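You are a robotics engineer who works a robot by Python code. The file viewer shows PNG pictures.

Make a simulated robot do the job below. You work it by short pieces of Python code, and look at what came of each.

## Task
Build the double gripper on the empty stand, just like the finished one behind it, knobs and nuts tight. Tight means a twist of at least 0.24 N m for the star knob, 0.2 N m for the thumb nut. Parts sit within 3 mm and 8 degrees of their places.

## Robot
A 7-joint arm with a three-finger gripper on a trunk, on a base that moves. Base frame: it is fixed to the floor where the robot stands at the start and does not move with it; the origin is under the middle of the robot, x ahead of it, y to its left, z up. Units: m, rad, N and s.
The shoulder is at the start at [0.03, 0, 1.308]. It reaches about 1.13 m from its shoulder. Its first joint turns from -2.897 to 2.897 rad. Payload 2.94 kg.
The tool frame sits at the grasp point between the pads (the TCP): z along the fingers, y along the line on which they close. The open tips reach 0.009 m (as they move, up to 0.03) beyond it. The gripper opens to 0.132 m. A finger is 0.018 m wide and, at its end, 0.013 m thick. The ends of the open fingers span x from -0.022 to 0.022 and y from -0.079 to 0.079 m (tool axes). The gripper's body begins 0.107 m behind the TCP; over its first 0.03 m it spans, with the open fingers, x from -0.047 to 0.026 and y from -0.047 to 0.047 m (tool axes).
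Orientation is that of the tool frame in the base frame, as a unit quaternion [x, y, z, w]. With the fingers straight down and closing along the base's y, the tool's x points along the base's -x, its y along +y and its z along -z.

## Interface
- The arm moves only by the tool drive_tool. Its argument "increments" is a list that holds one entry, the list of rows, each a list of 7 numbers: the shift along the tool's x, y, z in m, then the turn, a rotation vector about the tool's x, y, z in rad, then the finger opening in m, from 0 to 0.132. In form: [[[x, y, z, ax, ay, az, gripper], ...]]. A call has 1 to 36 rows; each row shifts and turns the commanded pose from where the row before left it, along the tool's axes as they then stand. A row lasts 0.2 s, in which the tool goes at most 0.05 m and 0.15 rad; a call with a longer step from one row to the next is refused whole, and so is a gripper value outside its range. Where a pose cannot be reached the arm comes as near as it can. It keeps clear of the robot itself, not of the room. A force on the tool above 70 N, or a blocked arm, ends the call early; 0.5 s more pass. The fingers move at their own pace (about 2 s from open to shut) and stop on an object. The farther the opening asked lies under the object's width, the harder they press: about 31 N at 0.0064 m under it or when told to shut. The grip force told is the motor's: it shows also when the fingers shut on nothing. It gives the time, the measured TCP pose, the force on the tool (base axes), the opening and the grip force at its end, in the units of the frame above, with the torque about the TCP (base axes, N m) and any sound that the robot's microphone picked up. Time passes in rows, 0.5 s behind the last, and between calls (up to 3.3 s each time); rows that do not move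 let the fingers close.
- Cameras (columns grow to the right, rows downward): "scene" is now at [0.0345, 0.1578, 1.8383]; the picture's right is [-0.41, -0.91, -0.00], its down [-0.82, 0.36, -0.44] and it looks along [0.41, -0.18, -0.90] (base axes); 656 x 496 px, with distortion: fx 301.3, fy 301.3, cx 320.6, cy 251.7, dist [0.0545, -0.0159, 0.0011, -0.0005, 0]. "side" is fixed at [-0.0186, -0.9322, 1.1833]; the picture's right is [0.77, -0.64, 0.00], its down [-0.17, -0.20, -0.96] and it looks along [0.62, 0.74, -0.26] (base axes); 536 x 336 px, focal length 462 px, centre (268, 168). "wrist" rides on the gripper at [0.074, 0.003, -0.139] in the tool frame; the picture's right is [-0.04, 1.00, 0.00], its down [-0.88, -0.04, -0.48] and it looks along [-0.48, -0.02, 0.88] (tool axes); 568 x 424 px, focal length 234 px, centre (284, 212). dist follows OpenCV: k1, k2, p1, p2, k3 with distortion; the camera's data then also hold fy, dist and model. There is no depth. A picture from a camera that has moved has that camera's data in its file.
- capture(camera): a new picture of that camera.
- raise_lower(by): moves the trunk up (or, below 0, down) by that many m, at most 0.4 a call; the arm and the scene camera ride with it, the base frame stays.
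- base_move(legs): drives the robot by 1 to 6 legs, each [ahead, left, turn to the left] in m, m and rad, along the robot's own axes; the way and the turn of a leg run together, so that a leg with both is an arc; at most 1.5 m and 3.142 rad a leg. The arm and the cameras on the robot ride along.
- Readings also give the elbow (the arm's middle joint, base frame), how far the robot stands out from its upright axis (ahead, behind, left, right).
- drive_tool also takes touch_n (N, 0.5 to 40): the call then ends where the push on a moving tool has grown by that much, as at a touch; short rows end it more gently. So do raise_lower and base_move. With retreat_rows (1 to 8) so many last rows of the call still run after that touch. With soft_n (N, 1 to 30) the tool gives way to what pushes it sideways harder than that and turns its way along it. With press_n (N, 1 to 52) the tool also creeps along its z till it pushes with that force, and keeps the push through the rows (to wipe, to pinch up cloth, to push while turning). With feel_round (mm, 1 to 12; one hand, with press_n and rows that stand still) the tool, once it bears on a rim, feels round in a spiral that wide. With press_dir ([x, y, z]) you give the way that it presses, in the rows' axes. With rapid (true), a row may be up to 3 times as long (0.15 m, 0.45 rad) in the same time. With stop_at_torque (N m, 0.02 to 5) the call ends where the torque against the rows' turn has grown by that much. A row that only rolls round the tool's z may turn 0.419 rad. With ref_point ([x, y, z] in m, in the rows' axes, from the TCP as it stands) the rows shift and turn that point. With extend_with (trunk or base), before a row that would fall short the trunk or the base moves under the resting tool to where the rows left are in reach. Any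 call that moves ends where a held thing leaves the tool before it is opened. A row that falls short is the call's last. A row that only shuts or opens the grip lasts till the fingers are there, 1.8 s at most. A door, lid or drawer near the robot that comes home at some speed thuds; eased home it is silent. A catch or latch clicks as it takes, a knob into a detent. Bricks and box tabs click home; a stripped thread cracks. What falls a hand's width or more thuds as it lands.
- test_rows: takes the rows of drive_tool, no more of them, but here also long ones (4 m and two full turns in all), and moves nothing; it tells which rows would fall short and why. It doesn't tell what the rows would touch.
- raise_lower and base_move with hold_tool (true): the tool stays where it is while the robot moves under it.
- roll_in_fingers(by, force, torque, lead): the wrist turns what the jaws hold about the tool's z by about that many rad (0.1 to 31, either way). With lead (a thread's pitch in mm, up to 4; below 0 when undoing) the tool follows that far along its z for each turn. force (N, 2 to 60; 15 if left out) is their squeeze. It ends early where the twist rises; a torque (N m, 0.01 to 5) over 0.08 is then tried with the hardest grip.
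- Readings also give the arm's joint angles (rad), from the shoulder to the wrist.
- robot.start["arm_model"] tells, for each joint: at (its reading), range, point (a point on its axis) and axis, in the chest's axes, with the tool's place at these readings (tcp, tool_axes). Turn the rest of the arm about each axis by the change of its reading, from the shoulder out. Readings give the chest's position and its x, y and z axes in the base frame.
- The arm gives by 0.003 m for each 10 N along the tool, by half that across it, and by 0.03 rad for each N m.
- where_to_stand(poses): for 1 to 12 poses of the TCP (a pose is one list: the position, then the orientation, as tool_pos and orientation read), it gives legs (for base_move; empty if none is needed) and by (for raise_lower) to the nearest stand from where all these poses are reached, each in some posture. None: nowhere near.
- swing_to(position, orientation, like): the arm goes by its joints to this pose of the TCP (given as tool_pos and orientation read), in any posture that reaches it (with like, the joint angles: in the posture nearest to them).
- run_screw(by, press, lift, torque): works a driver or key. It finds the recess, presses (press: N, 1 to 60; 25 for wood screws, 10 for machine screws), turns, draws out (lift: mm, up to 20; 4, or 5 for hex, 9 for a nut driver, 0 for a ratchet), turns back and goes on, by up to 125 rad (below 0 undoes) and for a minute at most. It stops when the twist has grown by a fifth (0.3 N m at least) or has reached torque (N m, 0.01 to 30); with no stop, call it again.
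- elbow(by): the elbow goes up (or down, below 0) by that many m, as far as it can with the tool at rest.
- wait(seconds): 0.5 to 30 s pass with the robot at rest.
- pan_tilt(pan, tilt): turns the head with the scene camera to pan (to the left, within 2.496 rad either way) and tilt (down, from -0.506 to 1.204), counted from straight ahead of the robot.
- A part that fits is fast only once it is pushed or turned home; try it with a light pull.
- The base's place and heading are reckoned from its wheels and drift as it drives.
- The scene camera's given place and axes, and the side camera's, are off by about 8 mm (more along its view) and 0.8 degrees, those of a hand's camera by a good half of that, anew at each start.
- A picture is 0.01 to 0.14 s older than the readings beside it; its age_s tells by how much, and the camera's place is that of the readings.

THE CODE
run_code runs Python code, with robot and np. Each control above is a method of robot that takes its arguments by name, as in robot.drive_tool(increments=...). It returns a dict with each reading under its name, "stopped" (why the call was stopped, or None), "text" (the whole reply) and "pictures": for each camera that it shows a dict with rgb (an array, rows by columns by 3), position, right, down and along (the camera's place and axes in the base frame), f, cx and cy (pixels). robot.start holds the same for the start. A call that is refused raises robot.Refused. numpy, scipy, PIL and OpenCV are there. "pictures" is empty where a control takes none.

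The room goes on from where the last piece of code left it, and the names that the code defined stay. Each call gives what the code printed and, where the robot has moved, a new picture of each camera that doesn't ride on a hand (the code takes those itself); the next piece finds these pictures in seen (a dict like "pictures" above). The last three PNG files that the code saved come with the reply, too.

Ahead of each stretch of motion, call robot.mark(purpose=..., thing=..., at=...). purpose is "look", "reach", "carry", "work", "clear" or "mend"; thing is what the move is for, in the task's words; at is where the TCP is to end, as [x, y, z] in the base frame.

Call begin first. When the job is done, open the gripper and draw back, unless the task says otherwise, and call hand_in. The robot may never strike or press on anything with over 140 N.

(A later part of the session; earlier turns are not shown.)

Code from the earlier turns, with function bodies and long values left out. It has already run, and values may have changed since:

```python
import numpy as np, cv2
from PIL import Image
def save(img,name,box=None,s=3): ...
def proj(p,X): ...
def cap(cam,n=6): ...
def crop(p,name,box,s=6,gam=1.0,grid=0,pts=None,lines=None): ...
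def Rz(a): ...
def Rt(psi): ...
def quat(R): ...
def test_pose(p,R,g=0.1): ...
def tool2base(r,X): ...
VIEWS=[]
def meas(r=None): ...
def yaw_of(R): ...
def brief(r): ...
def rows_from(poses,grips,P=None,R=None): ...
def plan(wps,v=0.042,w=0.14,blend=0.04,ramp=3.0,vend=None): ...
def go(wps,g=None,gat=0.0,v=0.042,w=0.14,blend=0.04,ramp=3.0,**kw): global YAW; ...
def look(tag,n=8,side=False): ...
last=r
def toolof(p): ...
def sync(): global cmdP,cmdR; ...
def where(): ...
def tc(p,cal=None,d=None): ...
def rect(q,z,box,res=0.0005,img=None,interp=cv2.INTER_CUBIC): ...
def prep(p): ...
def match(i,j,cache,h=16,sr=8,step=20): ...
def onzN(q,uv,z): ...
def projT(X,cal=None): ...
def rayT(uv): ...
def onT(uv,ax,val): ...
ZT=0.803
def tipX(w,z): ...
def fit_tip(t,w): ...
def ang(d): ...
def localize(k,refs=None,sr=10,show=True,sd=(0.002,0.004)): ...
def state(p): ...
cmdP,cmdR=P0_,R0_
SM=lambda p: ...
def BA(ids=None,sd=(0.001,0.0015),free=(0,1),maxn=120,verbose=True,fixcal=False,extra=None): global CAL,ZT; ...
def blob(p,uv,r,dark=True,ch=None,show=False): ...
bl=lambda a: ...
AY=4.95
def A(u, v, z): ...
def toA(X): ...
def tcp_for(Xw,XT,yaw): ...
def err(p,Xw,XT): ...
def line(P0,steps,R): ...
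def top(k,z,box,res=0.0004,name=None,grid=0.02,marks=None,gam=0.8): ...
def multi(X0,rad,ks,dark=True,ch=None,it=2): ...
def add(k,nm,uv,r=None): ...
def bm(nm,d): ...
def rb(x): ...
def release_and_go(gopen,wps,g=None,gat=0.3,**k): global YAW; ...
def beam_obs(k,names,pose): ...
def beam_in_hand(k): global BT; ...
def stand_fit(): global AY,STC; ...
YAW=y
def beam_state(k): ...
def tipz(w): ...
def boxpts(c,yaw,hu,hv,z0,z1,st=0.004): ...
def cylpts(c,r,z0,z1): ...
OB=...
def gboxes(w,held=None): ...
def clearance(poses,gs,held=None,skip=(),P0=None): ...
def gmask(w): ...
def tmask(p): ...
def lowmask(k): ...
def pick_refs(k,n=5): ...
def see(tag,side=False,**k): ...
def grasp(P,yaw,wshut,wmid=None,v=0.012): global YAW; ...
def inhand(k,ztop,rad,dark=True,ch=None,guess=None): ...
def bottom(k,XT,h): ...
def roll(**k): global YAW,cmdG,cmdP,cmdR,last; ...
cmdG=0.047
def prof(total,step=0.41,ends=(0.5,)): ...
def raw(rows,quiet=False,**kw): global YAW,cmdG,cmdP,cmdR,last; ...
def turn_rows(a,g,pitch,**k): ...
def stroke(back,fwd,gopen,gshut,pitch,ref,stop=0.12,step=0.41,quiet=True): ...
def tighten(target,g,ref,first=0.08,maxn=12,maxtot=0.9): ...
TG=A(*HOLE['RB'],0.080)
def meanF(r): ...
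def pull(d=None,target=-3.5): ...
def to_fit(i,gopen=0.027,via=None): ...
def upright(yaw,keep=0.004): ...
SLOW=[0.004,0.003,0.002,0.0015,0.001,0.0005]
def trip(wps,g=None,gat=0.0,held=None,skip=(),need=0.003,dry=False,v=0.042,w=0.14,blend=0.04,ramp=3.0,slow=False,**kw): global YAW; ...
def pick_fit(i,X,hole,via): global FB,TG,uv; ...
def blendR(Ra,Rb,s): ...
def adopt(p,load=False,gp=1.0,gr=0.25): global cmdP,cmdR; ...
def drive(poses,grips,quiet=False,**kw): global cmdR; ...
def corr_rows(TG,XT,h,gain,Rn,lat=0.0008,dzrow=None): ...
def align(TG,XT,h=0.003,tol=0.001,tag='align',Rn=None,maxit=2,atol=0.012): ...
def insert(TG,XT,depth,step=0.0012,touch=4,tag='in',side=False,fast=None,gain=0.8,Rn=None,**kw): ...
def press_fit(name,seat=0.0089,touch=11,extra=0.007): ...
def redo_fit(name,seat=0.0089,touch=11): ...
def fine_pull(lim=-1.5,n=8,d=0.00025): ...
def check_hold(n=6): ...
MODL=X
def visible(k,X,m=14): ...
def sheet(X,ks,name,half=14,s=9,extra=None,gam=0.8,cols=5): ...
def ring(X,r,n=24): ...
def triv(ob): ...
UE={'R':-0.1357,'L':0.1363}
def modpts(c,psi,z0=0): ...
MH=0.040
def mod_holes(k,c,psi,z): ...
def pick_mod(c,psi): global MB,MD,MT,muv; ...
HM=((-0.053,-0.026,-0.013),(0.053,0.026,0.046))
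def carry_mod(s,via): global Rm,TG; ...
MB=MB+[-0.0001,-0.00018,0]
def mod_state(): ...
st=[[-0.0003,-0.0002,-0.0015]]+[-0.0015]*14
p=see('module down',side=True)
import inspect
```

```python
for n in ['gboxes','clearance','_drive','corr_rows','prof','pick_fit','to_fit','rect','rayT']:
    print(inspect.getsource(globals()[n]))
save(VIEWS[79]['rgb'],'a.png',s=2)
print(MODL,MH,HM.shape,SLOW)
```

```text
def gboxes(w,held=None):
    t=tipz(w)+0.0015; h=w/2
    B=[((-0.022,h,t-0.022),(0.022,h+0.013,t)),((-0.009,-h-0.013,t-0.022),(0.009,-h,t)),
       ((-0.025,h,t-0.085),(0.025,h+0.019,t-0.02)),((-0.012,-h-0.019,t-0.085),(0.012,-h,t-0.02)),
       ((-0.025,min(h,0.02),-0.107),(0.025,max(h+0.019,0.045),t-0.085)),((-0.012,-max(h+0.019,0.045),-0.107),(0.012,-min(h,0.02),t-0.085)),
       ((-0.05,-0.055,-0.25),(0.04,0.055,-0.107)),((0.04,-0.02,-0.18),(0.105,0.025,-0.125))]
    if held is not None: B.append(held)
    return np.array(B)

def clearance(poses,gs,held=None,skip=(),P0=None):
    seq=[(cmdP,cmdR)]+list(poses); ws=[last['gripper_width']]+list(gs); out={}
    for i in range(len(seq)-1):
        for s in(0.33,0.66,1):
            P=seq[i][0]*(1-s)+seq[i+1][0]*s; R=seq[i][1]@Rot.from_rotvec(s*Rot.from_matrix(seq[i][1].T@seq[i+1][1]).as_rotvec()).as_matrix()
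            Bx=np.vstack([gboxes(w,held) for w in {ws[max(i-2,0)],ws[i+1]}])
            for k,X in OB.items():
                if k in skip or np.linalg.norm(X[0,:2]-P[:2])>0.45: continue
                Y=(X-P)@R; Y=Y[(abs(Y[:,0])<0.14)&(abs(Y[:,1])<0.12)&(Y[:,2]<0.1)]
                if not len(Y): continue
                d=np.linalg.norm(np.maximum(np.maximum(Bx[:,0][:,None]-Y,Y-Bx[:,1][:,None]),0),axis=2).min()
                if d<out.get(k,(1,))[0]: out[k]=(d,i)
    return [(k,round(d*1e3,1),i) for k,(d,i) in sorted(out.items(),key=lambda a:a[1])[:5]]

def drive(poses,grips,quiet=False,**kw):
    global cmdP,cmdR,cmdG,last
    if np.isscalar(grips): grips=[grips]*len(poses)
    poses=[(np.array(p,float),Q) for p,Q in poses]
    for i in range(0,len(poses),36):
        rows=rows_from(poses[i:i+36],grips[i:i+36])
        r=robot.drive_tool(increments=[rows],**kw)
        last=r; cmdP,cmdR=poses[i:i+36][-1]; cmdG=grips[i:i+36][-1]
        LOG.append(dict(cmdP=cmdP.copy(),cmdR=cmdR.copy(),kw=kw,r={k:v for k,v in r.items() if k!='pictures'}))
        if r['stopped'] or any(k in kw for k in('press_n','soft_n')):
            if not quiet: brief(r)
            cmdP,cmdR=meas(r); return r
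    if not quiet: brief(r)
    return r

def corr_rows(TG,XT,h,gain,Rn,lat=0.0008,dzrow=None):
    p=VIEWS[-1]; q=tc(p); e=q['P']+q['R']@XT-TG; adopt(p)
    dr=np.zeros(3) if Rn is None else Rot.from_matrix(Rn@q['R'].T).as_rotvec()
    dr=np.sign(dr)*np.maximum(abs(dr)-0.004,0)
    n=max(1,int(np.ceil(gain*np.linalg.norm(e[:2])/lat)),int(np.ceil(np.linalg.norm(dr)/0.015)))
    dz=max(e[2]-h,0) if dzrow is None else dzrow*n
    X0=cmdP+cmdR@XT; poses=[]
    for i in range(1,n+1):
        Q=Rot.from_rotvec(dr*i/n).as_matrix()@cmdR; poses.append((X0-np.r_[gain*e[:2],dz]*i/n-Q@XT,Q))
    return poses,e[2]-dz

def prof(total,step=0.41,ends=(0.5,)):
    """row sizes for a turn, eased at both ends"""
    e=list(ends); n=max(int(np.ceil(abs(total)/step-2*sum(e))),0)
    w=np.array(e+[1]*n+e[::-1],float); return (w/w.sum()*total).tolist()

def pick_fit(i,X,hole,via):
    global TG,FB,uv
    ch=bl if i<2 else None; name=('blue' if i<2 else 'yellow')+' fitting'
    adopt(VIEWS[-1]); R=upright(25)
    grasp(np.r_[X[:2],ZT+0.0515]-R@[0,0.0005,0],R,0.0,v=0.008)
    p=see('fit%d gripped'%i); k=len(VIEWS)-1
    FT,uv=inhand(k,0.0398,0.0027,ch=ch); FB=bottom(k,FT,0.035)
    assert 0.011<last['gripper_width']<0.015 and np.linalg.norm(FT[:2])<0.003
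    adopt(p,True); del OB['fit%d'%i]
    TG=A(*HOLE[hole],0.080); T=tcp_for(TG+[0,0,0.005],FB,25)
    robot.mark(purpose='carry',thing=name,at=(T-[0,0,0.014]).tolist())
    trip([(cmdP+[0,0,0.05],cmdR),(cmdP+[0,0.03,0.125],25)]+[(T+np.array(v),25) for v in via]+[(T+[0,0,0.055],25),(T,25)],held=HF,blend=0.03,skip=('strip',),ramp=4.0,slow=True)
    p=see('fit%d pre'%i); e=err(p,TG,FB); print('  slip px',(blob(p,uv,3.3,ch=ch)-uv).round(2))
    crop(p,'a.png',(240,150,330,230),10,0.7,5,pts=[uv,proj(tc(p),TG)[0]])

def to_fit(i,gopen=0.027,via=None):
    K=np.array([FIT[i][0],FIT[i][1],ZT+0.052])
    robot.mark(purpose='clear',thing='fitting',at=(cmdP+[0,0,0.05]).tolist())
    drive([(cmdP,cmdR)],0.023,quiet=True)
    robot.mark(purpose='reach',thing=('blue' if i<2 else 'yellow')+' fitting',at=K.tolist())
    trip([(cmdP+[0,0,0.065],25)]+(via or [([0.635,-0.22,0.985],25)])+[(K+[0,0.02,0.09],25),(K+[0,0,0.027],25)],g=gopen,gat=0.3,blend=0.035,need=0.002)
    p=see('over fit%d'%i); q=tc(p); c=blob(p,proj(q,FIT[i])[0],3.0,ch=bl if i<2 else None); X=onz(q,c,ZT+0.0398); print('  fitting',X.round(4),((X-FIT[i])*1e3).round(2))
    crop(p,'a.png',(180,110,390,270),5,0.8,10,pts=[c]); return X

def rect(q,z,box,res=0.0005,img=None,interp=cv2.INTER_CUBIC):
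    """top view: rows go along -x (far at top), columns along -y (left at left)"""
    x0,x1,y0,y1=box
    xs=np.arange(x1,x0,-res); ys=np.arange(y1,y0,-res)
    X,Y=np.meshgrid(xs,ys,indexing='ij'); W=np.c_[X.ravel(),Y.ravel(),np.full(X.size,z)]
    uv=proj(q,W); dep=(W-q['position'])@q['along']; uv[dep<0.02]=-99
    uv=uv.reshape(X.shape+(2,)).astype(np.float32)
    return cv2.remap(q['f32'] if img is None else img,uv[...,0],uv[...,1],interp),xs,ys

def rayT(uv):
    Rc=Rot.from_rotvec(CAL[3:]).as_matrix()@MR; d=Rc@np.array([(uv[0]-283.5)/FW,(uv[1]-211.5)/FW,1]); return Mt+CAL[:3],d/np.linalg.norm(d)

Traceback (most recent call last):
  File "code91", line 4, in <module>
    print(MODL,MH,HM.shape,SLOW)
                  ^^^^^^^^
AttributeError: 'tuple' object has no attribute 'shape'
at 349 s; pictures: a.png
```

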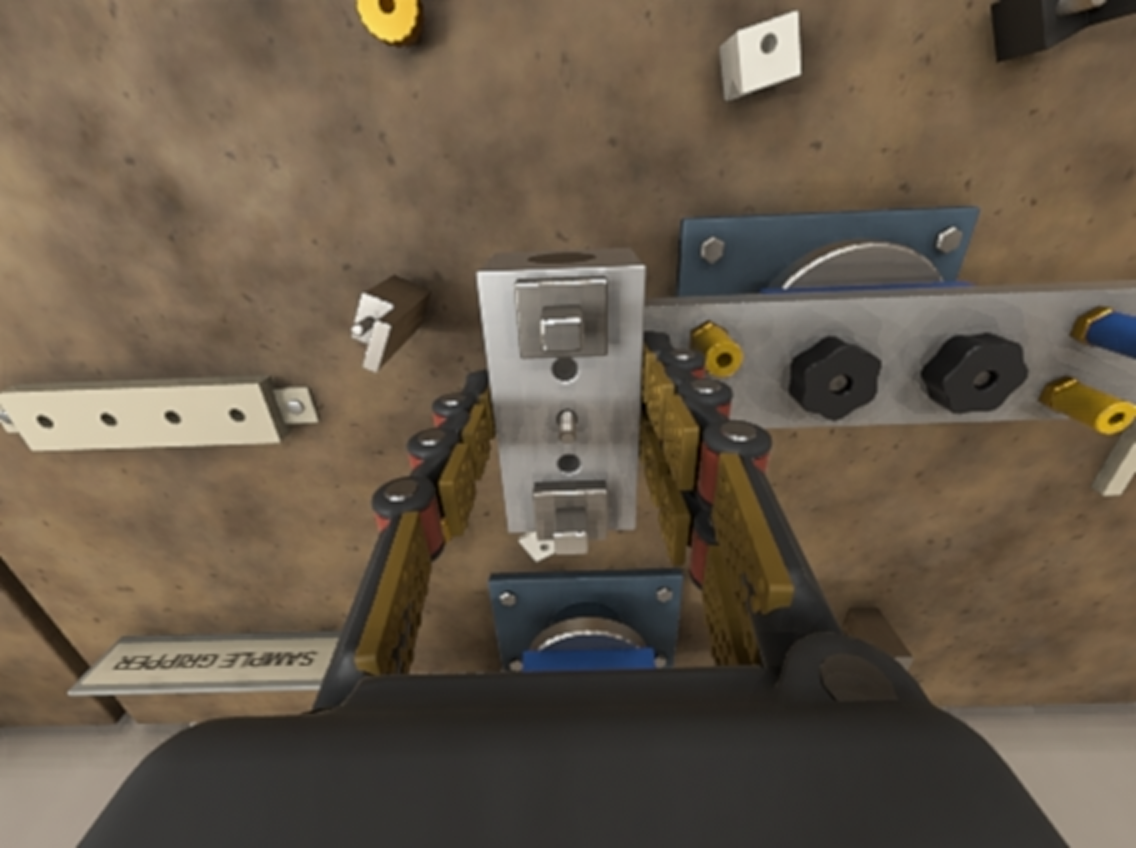

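```python
print(MODL,MH,HM,SLOW)
adopt(VIEWS[-1])
OB['modRon']=modpts(A(UE['R'],0,0),AY,0.08)
robot.mark(purpose='clear',thing='gripper module',at=(cmdP+[0,0,0.06]).tolist())
drive([(cmdP-[0,0,0.0005],cmdR),(cmdP-[0,0,0.0005],cmdR)],[0.04,0.062])
K=np.r_[MODL[:2],ZT+0.0454]
robot.mark(purpose='reach',thing='gripper module',at=K.tolist())
trip([(cmdP+[0,0,0.075],cmdR),([0.545,0.12,0.995],-28),(K+[0,0,0.085],-43),(K+[0,0,0.036],-43)],g=0.068,gat=0.35,blend=0.04,need=0.002,dry=True)
```

```text
[0.52697965 0.24378802 0.83843032] 0.04 ((-0.053, -0.026, -0.013), (0.053, 0.026, 0.046)) [0.004, 0.003, 0.002, 0.0015, 0.001, 0.0005]
t 350.0 pos [ 0.5718 -0.1864  0.9244] yaw 4.93 tilt [ 0.0041 -0.0018] F [0.9, 0.3, -0.8] T [0.04, -0.04, -0.01] w 0.0624 gf 0.0 stop None
   cmd-meas mm [-0.7  0.6 -0.8] rot [ 0.0009 -0.0019  0.0001] j [0.079, 0.375, 0.785, 1.623, -0.002, 0.349, -0.164] chest [0.0553, -0.1482, 1.3068]
   > joints allow a turn about the tool's z of: [3.142, -2.793]
  rows 17 clear [('modRon', 5.4, 1), ('fRB', 7.4, 0), ('fRF', 7.5, 0), ('modL', 14.0, 16), ('beam', 17.0, 0)]
at 350 s; pictures: scene, side
```

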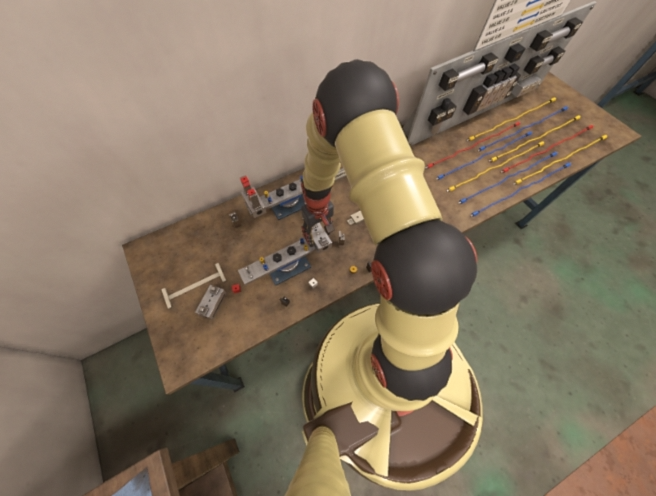

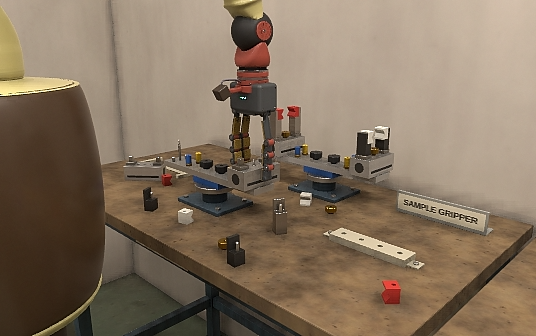

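```python
trip([(cmdP+[0,0,0.085],cmdR),([0.545,0.12,1.0],-28),(K+[0,0,0.085],-43),(K+[0,0,0.036],-43)],g=0.068,gat=0.35,blend=0.035,need=0.002)
p=see('over modL'); k=len(VIEWS)-1
c,psi,uvs=mod_holes(k,MODL,-43,ZT+MH)
crop(p,'a.png',(140,40,430,280),4,0.8,20,pts=uvs)
```

```text
rows 17 clear [('modRon', 5.4, 0), ('fRB', 7.4, 0), ('fRF', 7.5, 0), ('modL', 14.0, 16), ('beam', 17.0, 0)]
t 353.9 pos [0.5273 0.2422 0.8785] yaw -43.07 tilt [-0.0022 -0.0056] F [0.6, 0.7, -0.1] T [-0.01, -0.02, 0.0] w 0.0684 gf 0.0 stop None
   cmd-meas mm [-0.3  1.6  1.1] rot [ 0.0056 -0.0022  0.0012] j [-0.717, 0.651, 0.682, 1.33, -0.005, 0.478, 1.471] chest [0.0553, -0.1426, 1.3071]
   > joints allow a turn about the tool's z of: [1.396, -4.363]
view 80 over modL cam in tool [ 0.0746  0.0041 -0.138 ] [-0.3822 -0.3991  1.5765]
  loc 80 refs [61, 27, 64, 35, 63] n 1203 d [ 0.29  0.1   0.73  0.39 -0.02 -0.73] mad 0.10 sd [0.03 0.02 0.04 0.12 0.18 0.1 ]
  true [0.528  0.2435 0.8783] yaw -43.07 tilt [-0.0016 -0.0054] | cmd-true mm [-1.05  0.28  1.31] mrad [ 5.4 -1.6  1.1]
  module [0.5276 0.2436 0.8382] psi -43.52 span 37.99 mid off [-0.01  0.    0.  ]
at 354 s; pictures: scene, side, a.png
```

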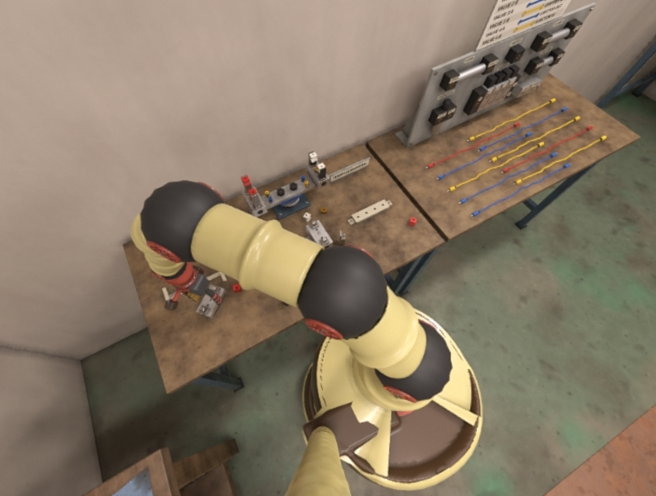

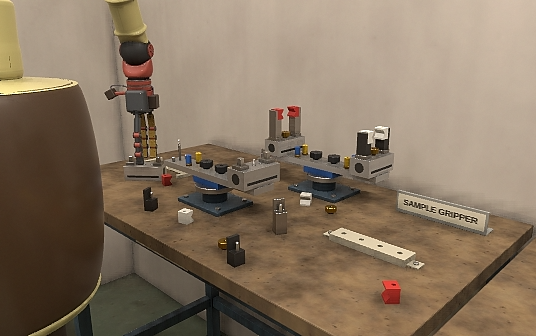

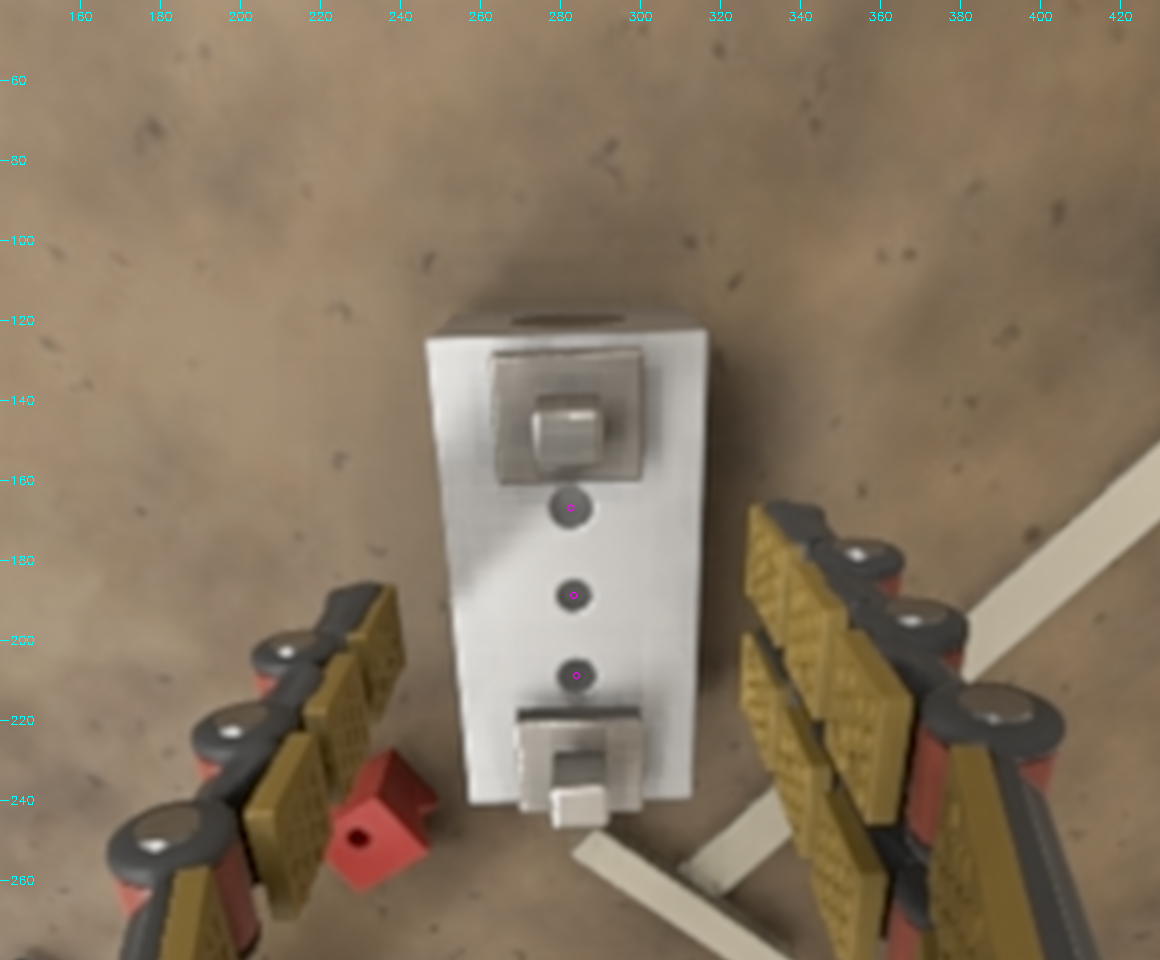

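```python
pick_mod(c,psi)
```

```text
t 355.9 pos [0.5273 0.2423 0.8445] yaw -43.54 tilt [-0.003   0.0033] F [-0.1, -1.9, -0.2] T [0.08, 0.02, -0.02] w 0.0517 gf 31.0 stop None
   cmd-meas mm [ 0.3  1.3 -0.9] rot [-0.0047 -0.0026  0.0004] j [-0.714, 0.717, 0.691, 1.288, 0.01, 0.44, 1.463] chest [0.0552, -0.1428, 1.3071]
   > joints allow a turn about the tool's z of: [1.396, -4.363]
view 81 module gripped cam in tool [ 0.0736  0.0048 -0.1385] [-0.3822 -0.4006  1.5754]
  loc 81 refs [80, 61, 64, 27, 29] n 1339 d [-0.51  0.28  0.13  0.89  0.06 -1.45] mad 0.08 sd [0.02 0.01 0.02 0.11 0.11 0.07]
  true [0.5285 0.2434 0.8442] yaw -43.53 tilt [-0.0025  0.0025] | cmd-true mm [-0.92  0.14 -0.65] mrad [-3.9 -2.1  0.3]
  module [0.5277 0.2437 0.8382] psi -43.57 span 38.14 mid off [0.04 0.03 0.  ]
  in hand [ 0.79 -0.39  6.05] [ 0.65 -0.4  46.05] [ 0.1 -3.5  0.6]
at 356 s; pictures: scene, side, a.png
```

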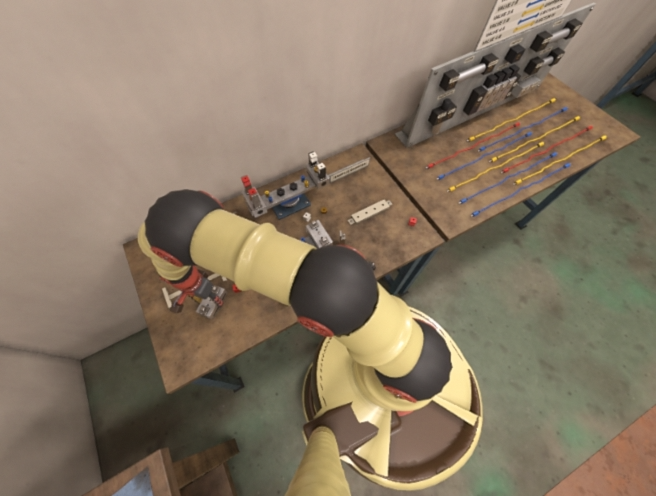

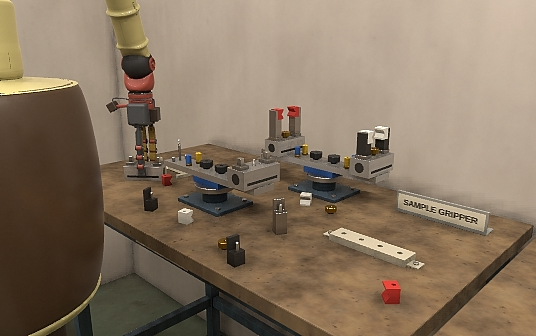

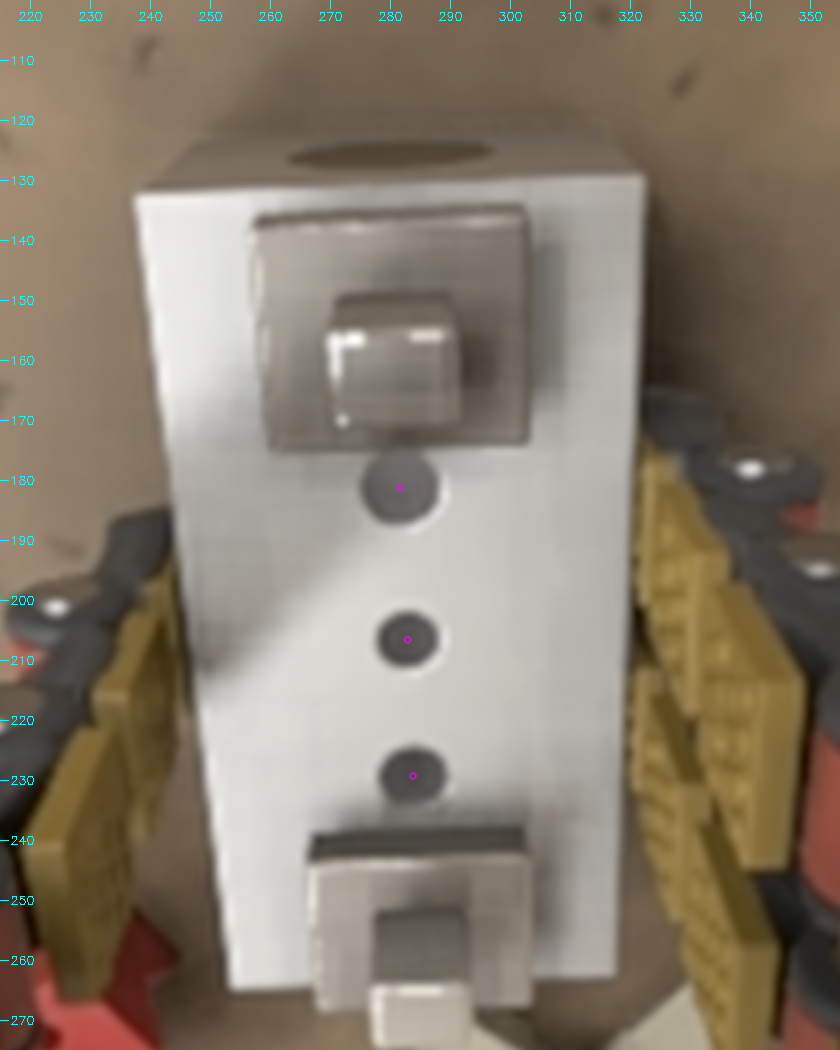

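```python
print(A(UE['L'],0,0.1345))
carry_mod('L',[([0.53,0.225,1.0],-30)])
```

```text
[0.54943766 0.08531243 0.93266665]
  rows 18 clear [('bstudL', 5.5, 17), ('red2', 23.5, 0), ('fLB', 43.2, 17), ('fLF', 43.3, 17), ('beam', 75.5, 4)]
t 359.8 pos [0.5496 0.0855 0.9843] yaw 4.93 tilt [-0.0021  0.0019] F [-0.3, 0.1, -6.0] T [0.01, 0.01, 0.0] w 0.0517 gf 30.9 stop None
   cmd-meas mm [0.6 0.3 0.4] rot [-0.0021  0.0014 -0.0009] j [-0.459, 0.323, 0.71, 1.604, 0.007, 0.503, 0.367] chest [0.0547, -0.1458, 1.3066]
   > joints allow a turn about the tool's z of: [2.618, -3.316]
view 82 module pre cam in tool [ 0.0734  0.0051 -0.1395] [-0.3795 -0.3975  1.5763]
  loc 82 refs [68, 61, 35, 81, 23] n 1695 d [ 0.14 -0.88  0.66  0.97 -0.85 -2.04] mad 0.08 sd [0.02 0.02 0.02 0.08 0.1  0.04]
  true [0.5498 0.0868 0.9854] yaw 4.88 tilt [-0.0033  0.0022] | cmd-true mm [ 0.37 -0.98 -0.64] mrad [-2.4  0.2 -0.1]
  part - target mm [-0.36  1.1   6.64]
  slip px [[0.18, -0.04], [0.08, -0.06], [0.13, -0.16]]
at 360 s; pictures: scene, side, a.png
```

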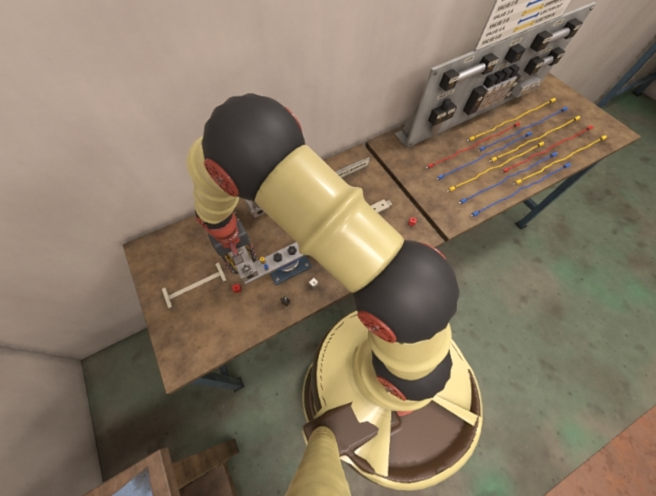

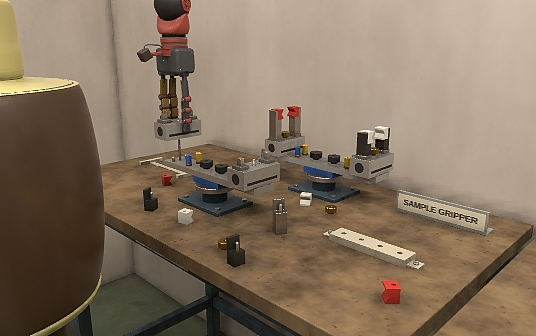

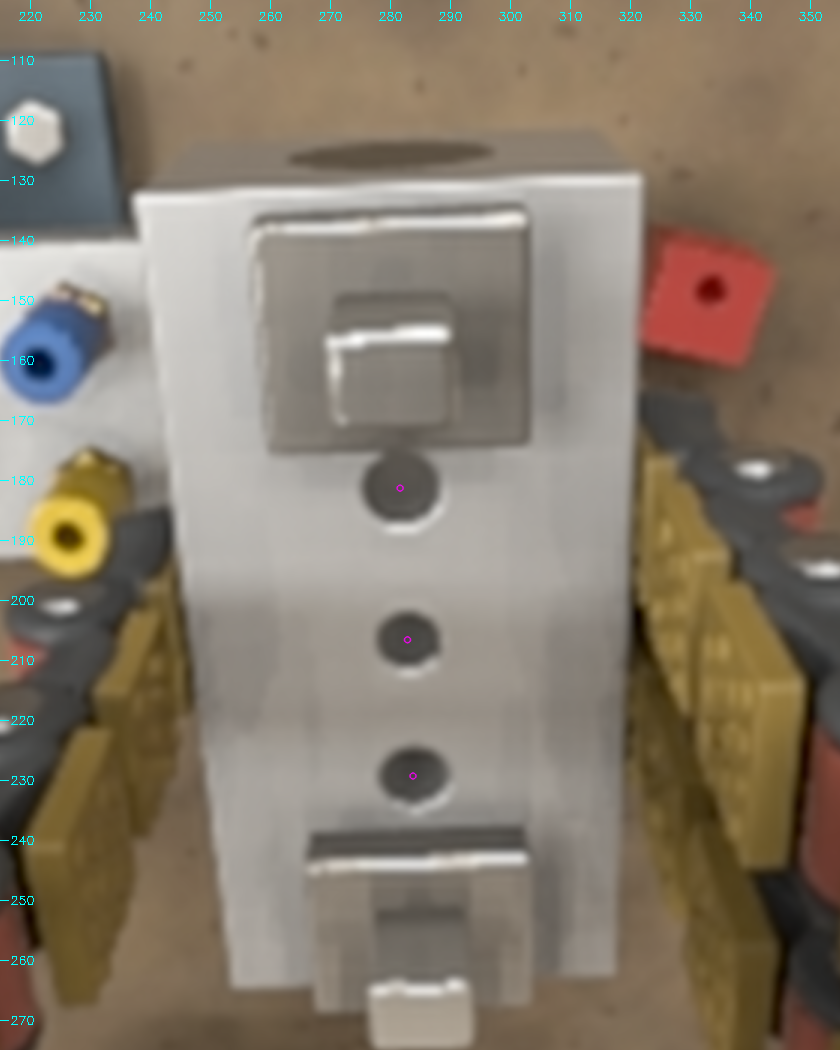

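```python
robot.mark(purpose='carry',thing='gripper module',at=(A(UE['L'],0,0.08)-Rm@MB).tolist())
p,e=insert(TG,MB,0.010,step=0.0015,touch=5,tag='modL on stud',gain=0.85); mod_state()
```

```text
t 362.6 pos [0.5509 0.0835 0.9685] yaw 4.93 tilt [-0.0021  0.0019] F [-0.2, -1.0, -5.2] T [-0.01, -0.03, -0.06] w 0.0517 gf 31.1 stop None
   cmd-meas mm [-0.8  2.3 -0.1] rot [-0.0015  0.0014 -0.0009] j [-0.456, 0.351, 0.723, 1.592, 0.009, 0.475, 0.361] chest [0.0549, -0.1457, 1.3066]
   > joints allow a turn about the tool's z of: [2.618, -3.316]
view 83 modL on stud cam in tool [ 0.074   0.0035 -0.1393] [-0.3816 -0.3963  1.5782]
  loc 83 refs [82, 63, 61, 81, 35] n 2407 d [-0.18  0.68 -0.32 -1.21 -0.76 -0.44] mad 0.07 sd [0.02 0.02 0.01 0.05 0.07 0.03]
  true [0.5505 0.085  0.9683] yaw 4.89 tilt [-0.0031  0.0026] | cmd-true mm [-0.32  0.87  0.05] mrad [-2.1  0.4 -0.2]
  part - target mm [  0.28  -0.69 -10.41]
  module yaw err 0.01 tilt [0.0004 0.0027] slip px [[0.19, -0.04], [0.09, -0.07], [0.14, -0.16]]
at 363 s; pictures: scene, side
```

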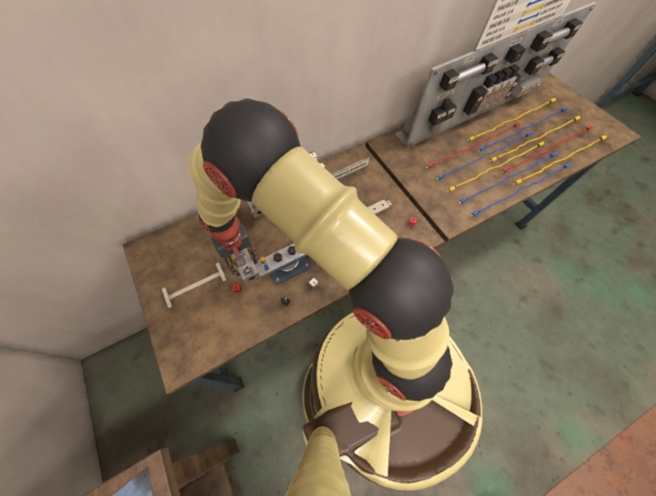

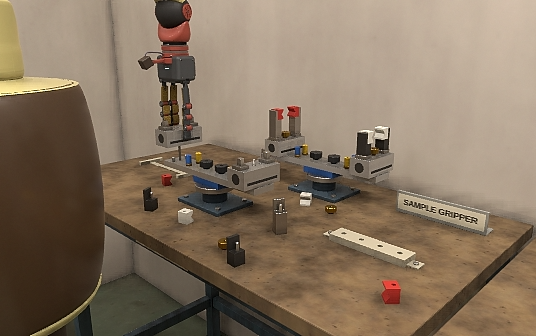

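```python
p,e=insert(TG,MB,0.039,step=0.0012,touch=5,tag='modL on stud2',gain=0.7,fast=(0.0175,0.036,0.004)); mod_state()
```

```text
t 365.5 pos [0.5486 0.0828 0.9388] yaw 4.93 tilt [-0.0021  0.0019] F [2.3, 1.2, -7.0] T [0.02, -0.06, 0.02] w 0.0517 gf 30.6 stop None
   cmd-meas mm [1.7 2.6 0.3] rot [-0.001   0.0013 -0.0008] j [-0.459, 0.398, 0.744, 1.567, 0.009, 0.426, 0.363] chest [0.0561, -0.1441, 1.3063]
   > joints allow a turn about the tool's z of: [2.618, -3.316]
view 84 modL on stud2 cam in tool [ 0.0733  0.0051 -0.1398] [-0.3822 -0.3983  1.579 ]
  loc 84 refs [83, 82, 62, 35, 81] n 2597 d [-0.03  0.53 -0.4  -0.56 -0.24  0.93] mad 0.07 sd [0.01 0.01 0.01 0.05 0.07 0.03]
  true [0.549  0.0855 0.9392] yaw 4.90 tilt [-0.002   0.0027] | cmd-true mm [ 1.23 -0.11 -0.14] mrad [-1.7  1.4 -0.3]
  part - target mm [ -1.09  -0.09 -39.48]
  module yaw err 0.02 tilt [0.0015 0.0029] slip px [[0.18, -0.02], [0.08, -0.18], [0.14, -0.16]]
at 366 s; pictures: scene, side
```

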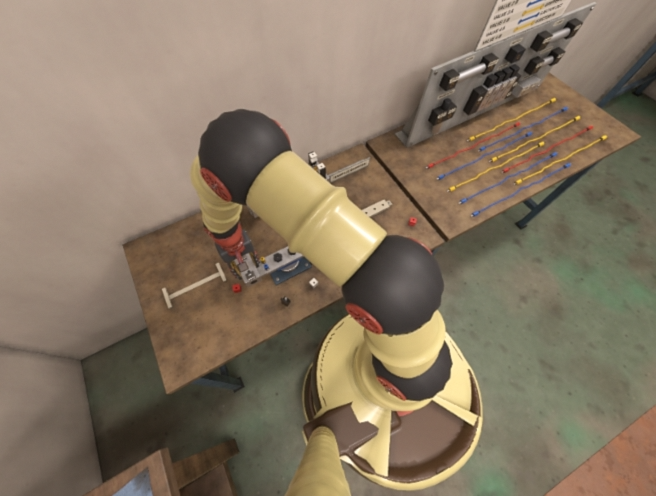

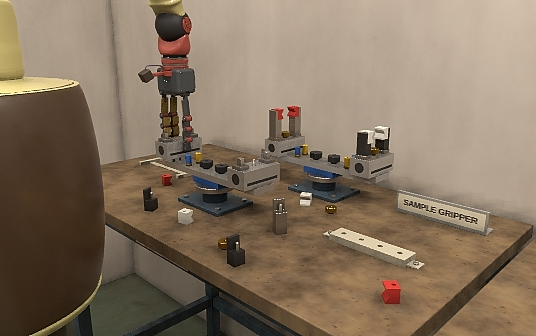

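```python
p,e=insert(TG,MB,0.0545+0.006,step=0.0015,touch=12,tag='modL down',gain=0.8); mod_state(); print(toA(tc(p)['P']+tc(p)['R']@MB)*1e3)
crop(p,'a.png',(180,100,390,290),5,0.8,10)
```

```text
t 369.0 pos [0.5516 0.085  0.9246] yaw 4.93 tilt [-0.002  -0.0001] F [0.3, -2.1, -3.2] T [-0.06, -0.05, -0.01] w 0.0517 gf 31.2 stop stopped in row 15: the force on the tool changed by as much as was asked; the commanded pose now lies on the row's line, as far along as the tool got
   cmd-meas mm [-1.7  0.6 -6.9] rot [ 0.0015  0.001  -0.0007] j [-0.461, 0.433, 0.749, 1.545, 0.003, 0.414, 0.37] chest [0.0548, -0.1454, 1.3052]
   > joints allow a turn about the tool's z of: [2.618, -3.316]
   > stopped in row 15: the force on the tool changed by as much as was asked; the commanded pose now lies on the row's line, as far along as the tool got
view 85 modL down cam in tool [ 0.0761  0.0038 -0.1373] [-0.3822 -0.3981  1.5792]
  loc 85 refs [84, 83, 82, 62, 35] n 2913 d [ 0.95  0.39  1.26 -1.33  0.86  0.6 ] mad 0.06 sd [0.01 0.01 0.01 0.04 0.06 0.03]
  true [0.5503 0.0862 0.9242] yaw 4.88 tilt [-0.0031  0.0001] | cmd-true mm [ 1.27 -1.15  0.4 ] mrad [ 1.  -0.3  0.4]
  part - target mm [  0.14   0.4  -54.52]
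  module yaw err -0.00 tilt [0.0004 0.0003] slip px [[0.16, 0.0], [-0.18, 0.89], [0.11, -0.16]]
[136.68247521   0.1680297   79.97619178]
at 369 s; pictures: scene, side, a.png
```

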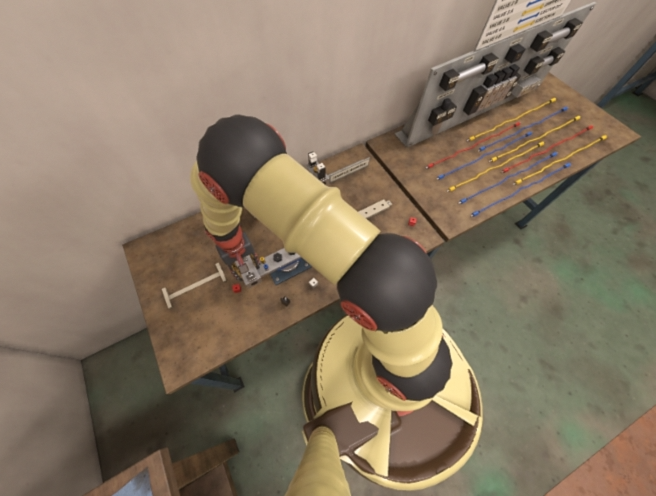

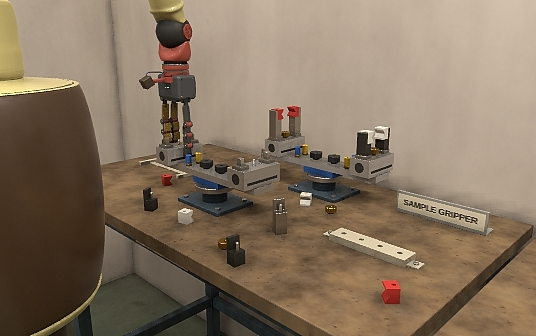

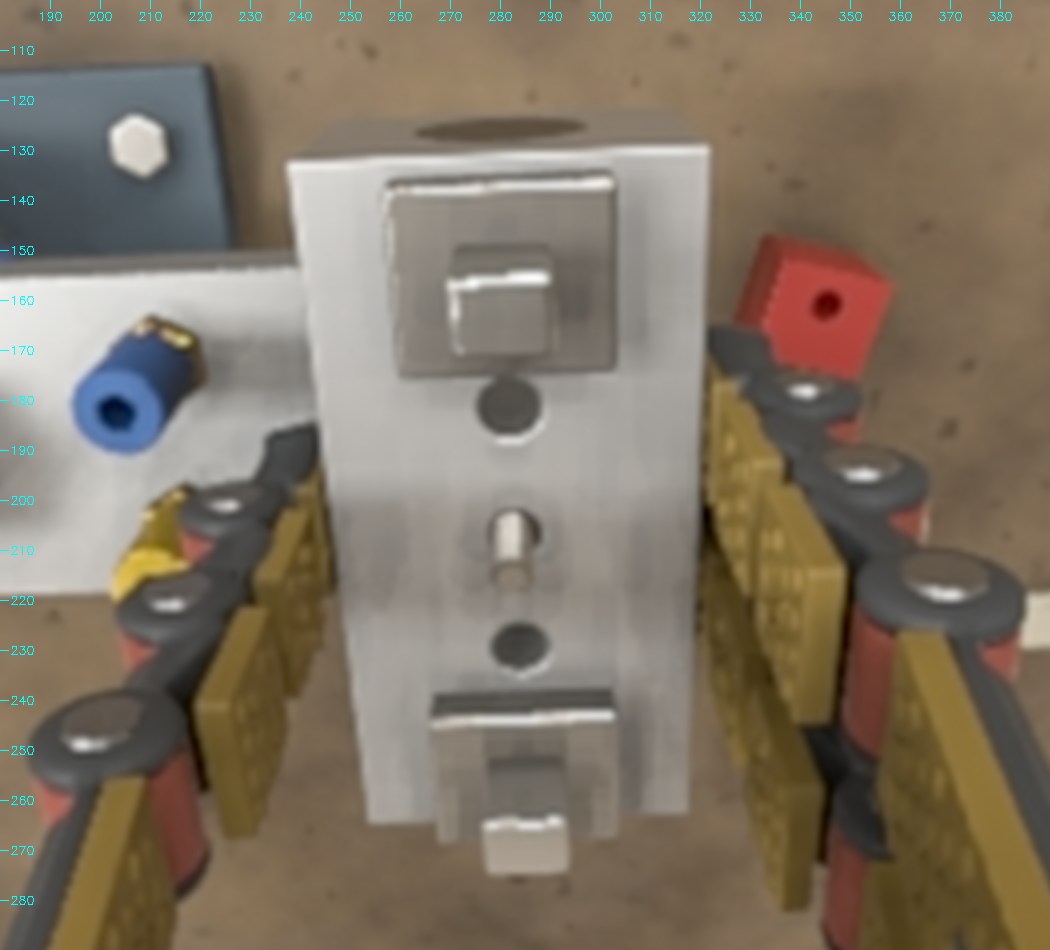

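```python
def boxl(c,psi,x0,x1,y0,y1,z0,z1,vert=True):
    R=Rz(np.radians(psi)); W=lambda x,y,z:np.r_[c[:2],ZT]+R@[x,y,z]
    cs=[(x0,y0),(x1,y0),(x1,y1),(x0,y1),(x0,y0)]
    L=[np.array([W(x,y,z1) for x,y in cs])]
    if vert: L+=[np.array([W(x,y,z0) for x,y in cs])]+[np.array([W(x,y,z0),W(x,y,z1)]) for x,y in cs[:4]]
    return L
def modwire(c,psi,z0,pv=0.038,jl=0.012,jw=0.014,jh=0.006,ph=0.012,pw=0.006):
    L=boxl(c,psi,-0.052,0.052,-0.026,0.026,z0,z0+0.04,False)
    for s in(-1,1):
        L+=boxl(c,psi,s*pv-jl,s*pv+jl,-jw,jw,z0+0.04,z0+0.04+jh)+boxl(c,psi,s*pv-pw,s*pv+pw,-pw,pw,z0+0.04+jh,z0+0.04+jh+ph)
    return L
def over(k,L,name=None,pad=8,size=560,gam=0.8,draw=True,grid=10):
    q=tc(VIEWS[k]); U=[proj(q,l) for l in L]; a=np.vstack(U); c=(a.min(0)+a.max(0))/2; h=int((a.max(0)-a.min(0)).max()/2+pad); c=np.round(c).astype(int)
    im=crop(VIEWS[k],None,(c[0]-h,c[1]-h,c[0]+h,c[1]+h),size/(2*h),gam,grid,lines=U if draw else None); im=cv2.resize(im,(size,size)); cv2.putText(im,str(k),(size-40,size-8),0,0.7,(0,255,0),2)
    if name: Image.fromarray(im).save(name)
    return im
def mont(ims,name,cols=3):
    ims=list(ims)
    while len(ims)%cols: ims.append(ims[0]*0)
    Image.fromarray(np.vstack([np.hstack(ims[i:i+cols]) for i in range(0,len(ims),cols)])).save(name)
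cL=np.array([0.5276,0.2436]); 
print([k for k in range(80) if visible(k,np.r_[cL,ZT+0.05]) is not None])
print([k for k in range(80,86) if visible(k,A(UE['R'],0,0.13)) is not None])
L=modwire(cL,-43.55,0)
mont([over(80,L),over(81,L),over(61,L),over(64,L),over(35,L),over(13,L)],'a.png')
```

```text
[48, 49, 50, 51, 52, 53, 54, 55, 56, 57, 58, 61, 62, 63, 64, 65, 66, 67, 68]
[]
at 369 s; pictures: a.png
```

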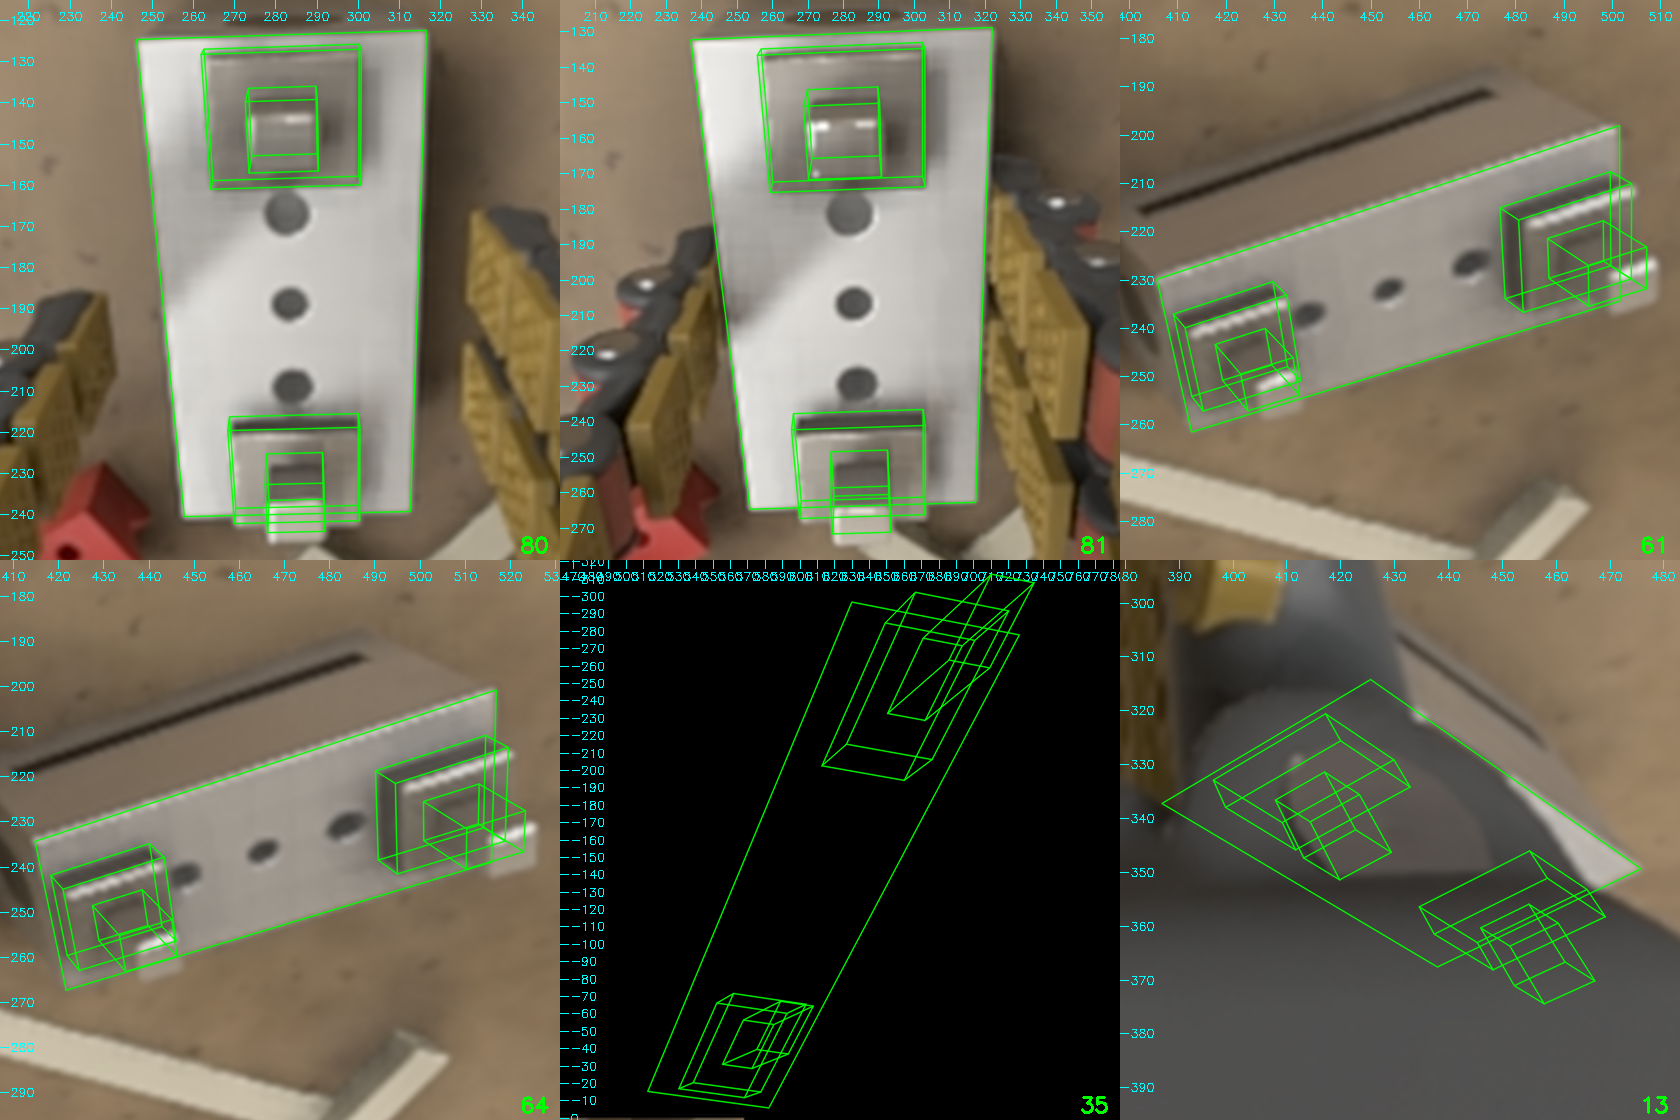

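```python
def pegwire(c,psi,z0,s,pv=0.038,jl=0.0115,jw=0.0135,jh=0.008,ph=0.016,pl=0.0045,pw=0.006):
    return boxl(c,psi,s*pv-jl,s*pv+jl,-jw,jw,z0+0.04,z0+0.04+jh)+boxl(c,psi,s*pv-pl,s*pv+pl,-pw,pw,z0+0.04+jh,z0+0.04+jh+ph)
ims=[]
for k,s in((81,-1),(81,1),(64,-1)):
    ims.append(over(k,pegwire(cL,-43.55,0,s),draw=False,pad=3,grid=5))
for k,s in((81,-1),(81,1),(64,-1)):
    ims.append(over(k,pegwire(cL,-43.55,0,s),pad=3,grid=5))
mont(ims,'a.png')
```

```text
at 369 s; pictures: a.png
```

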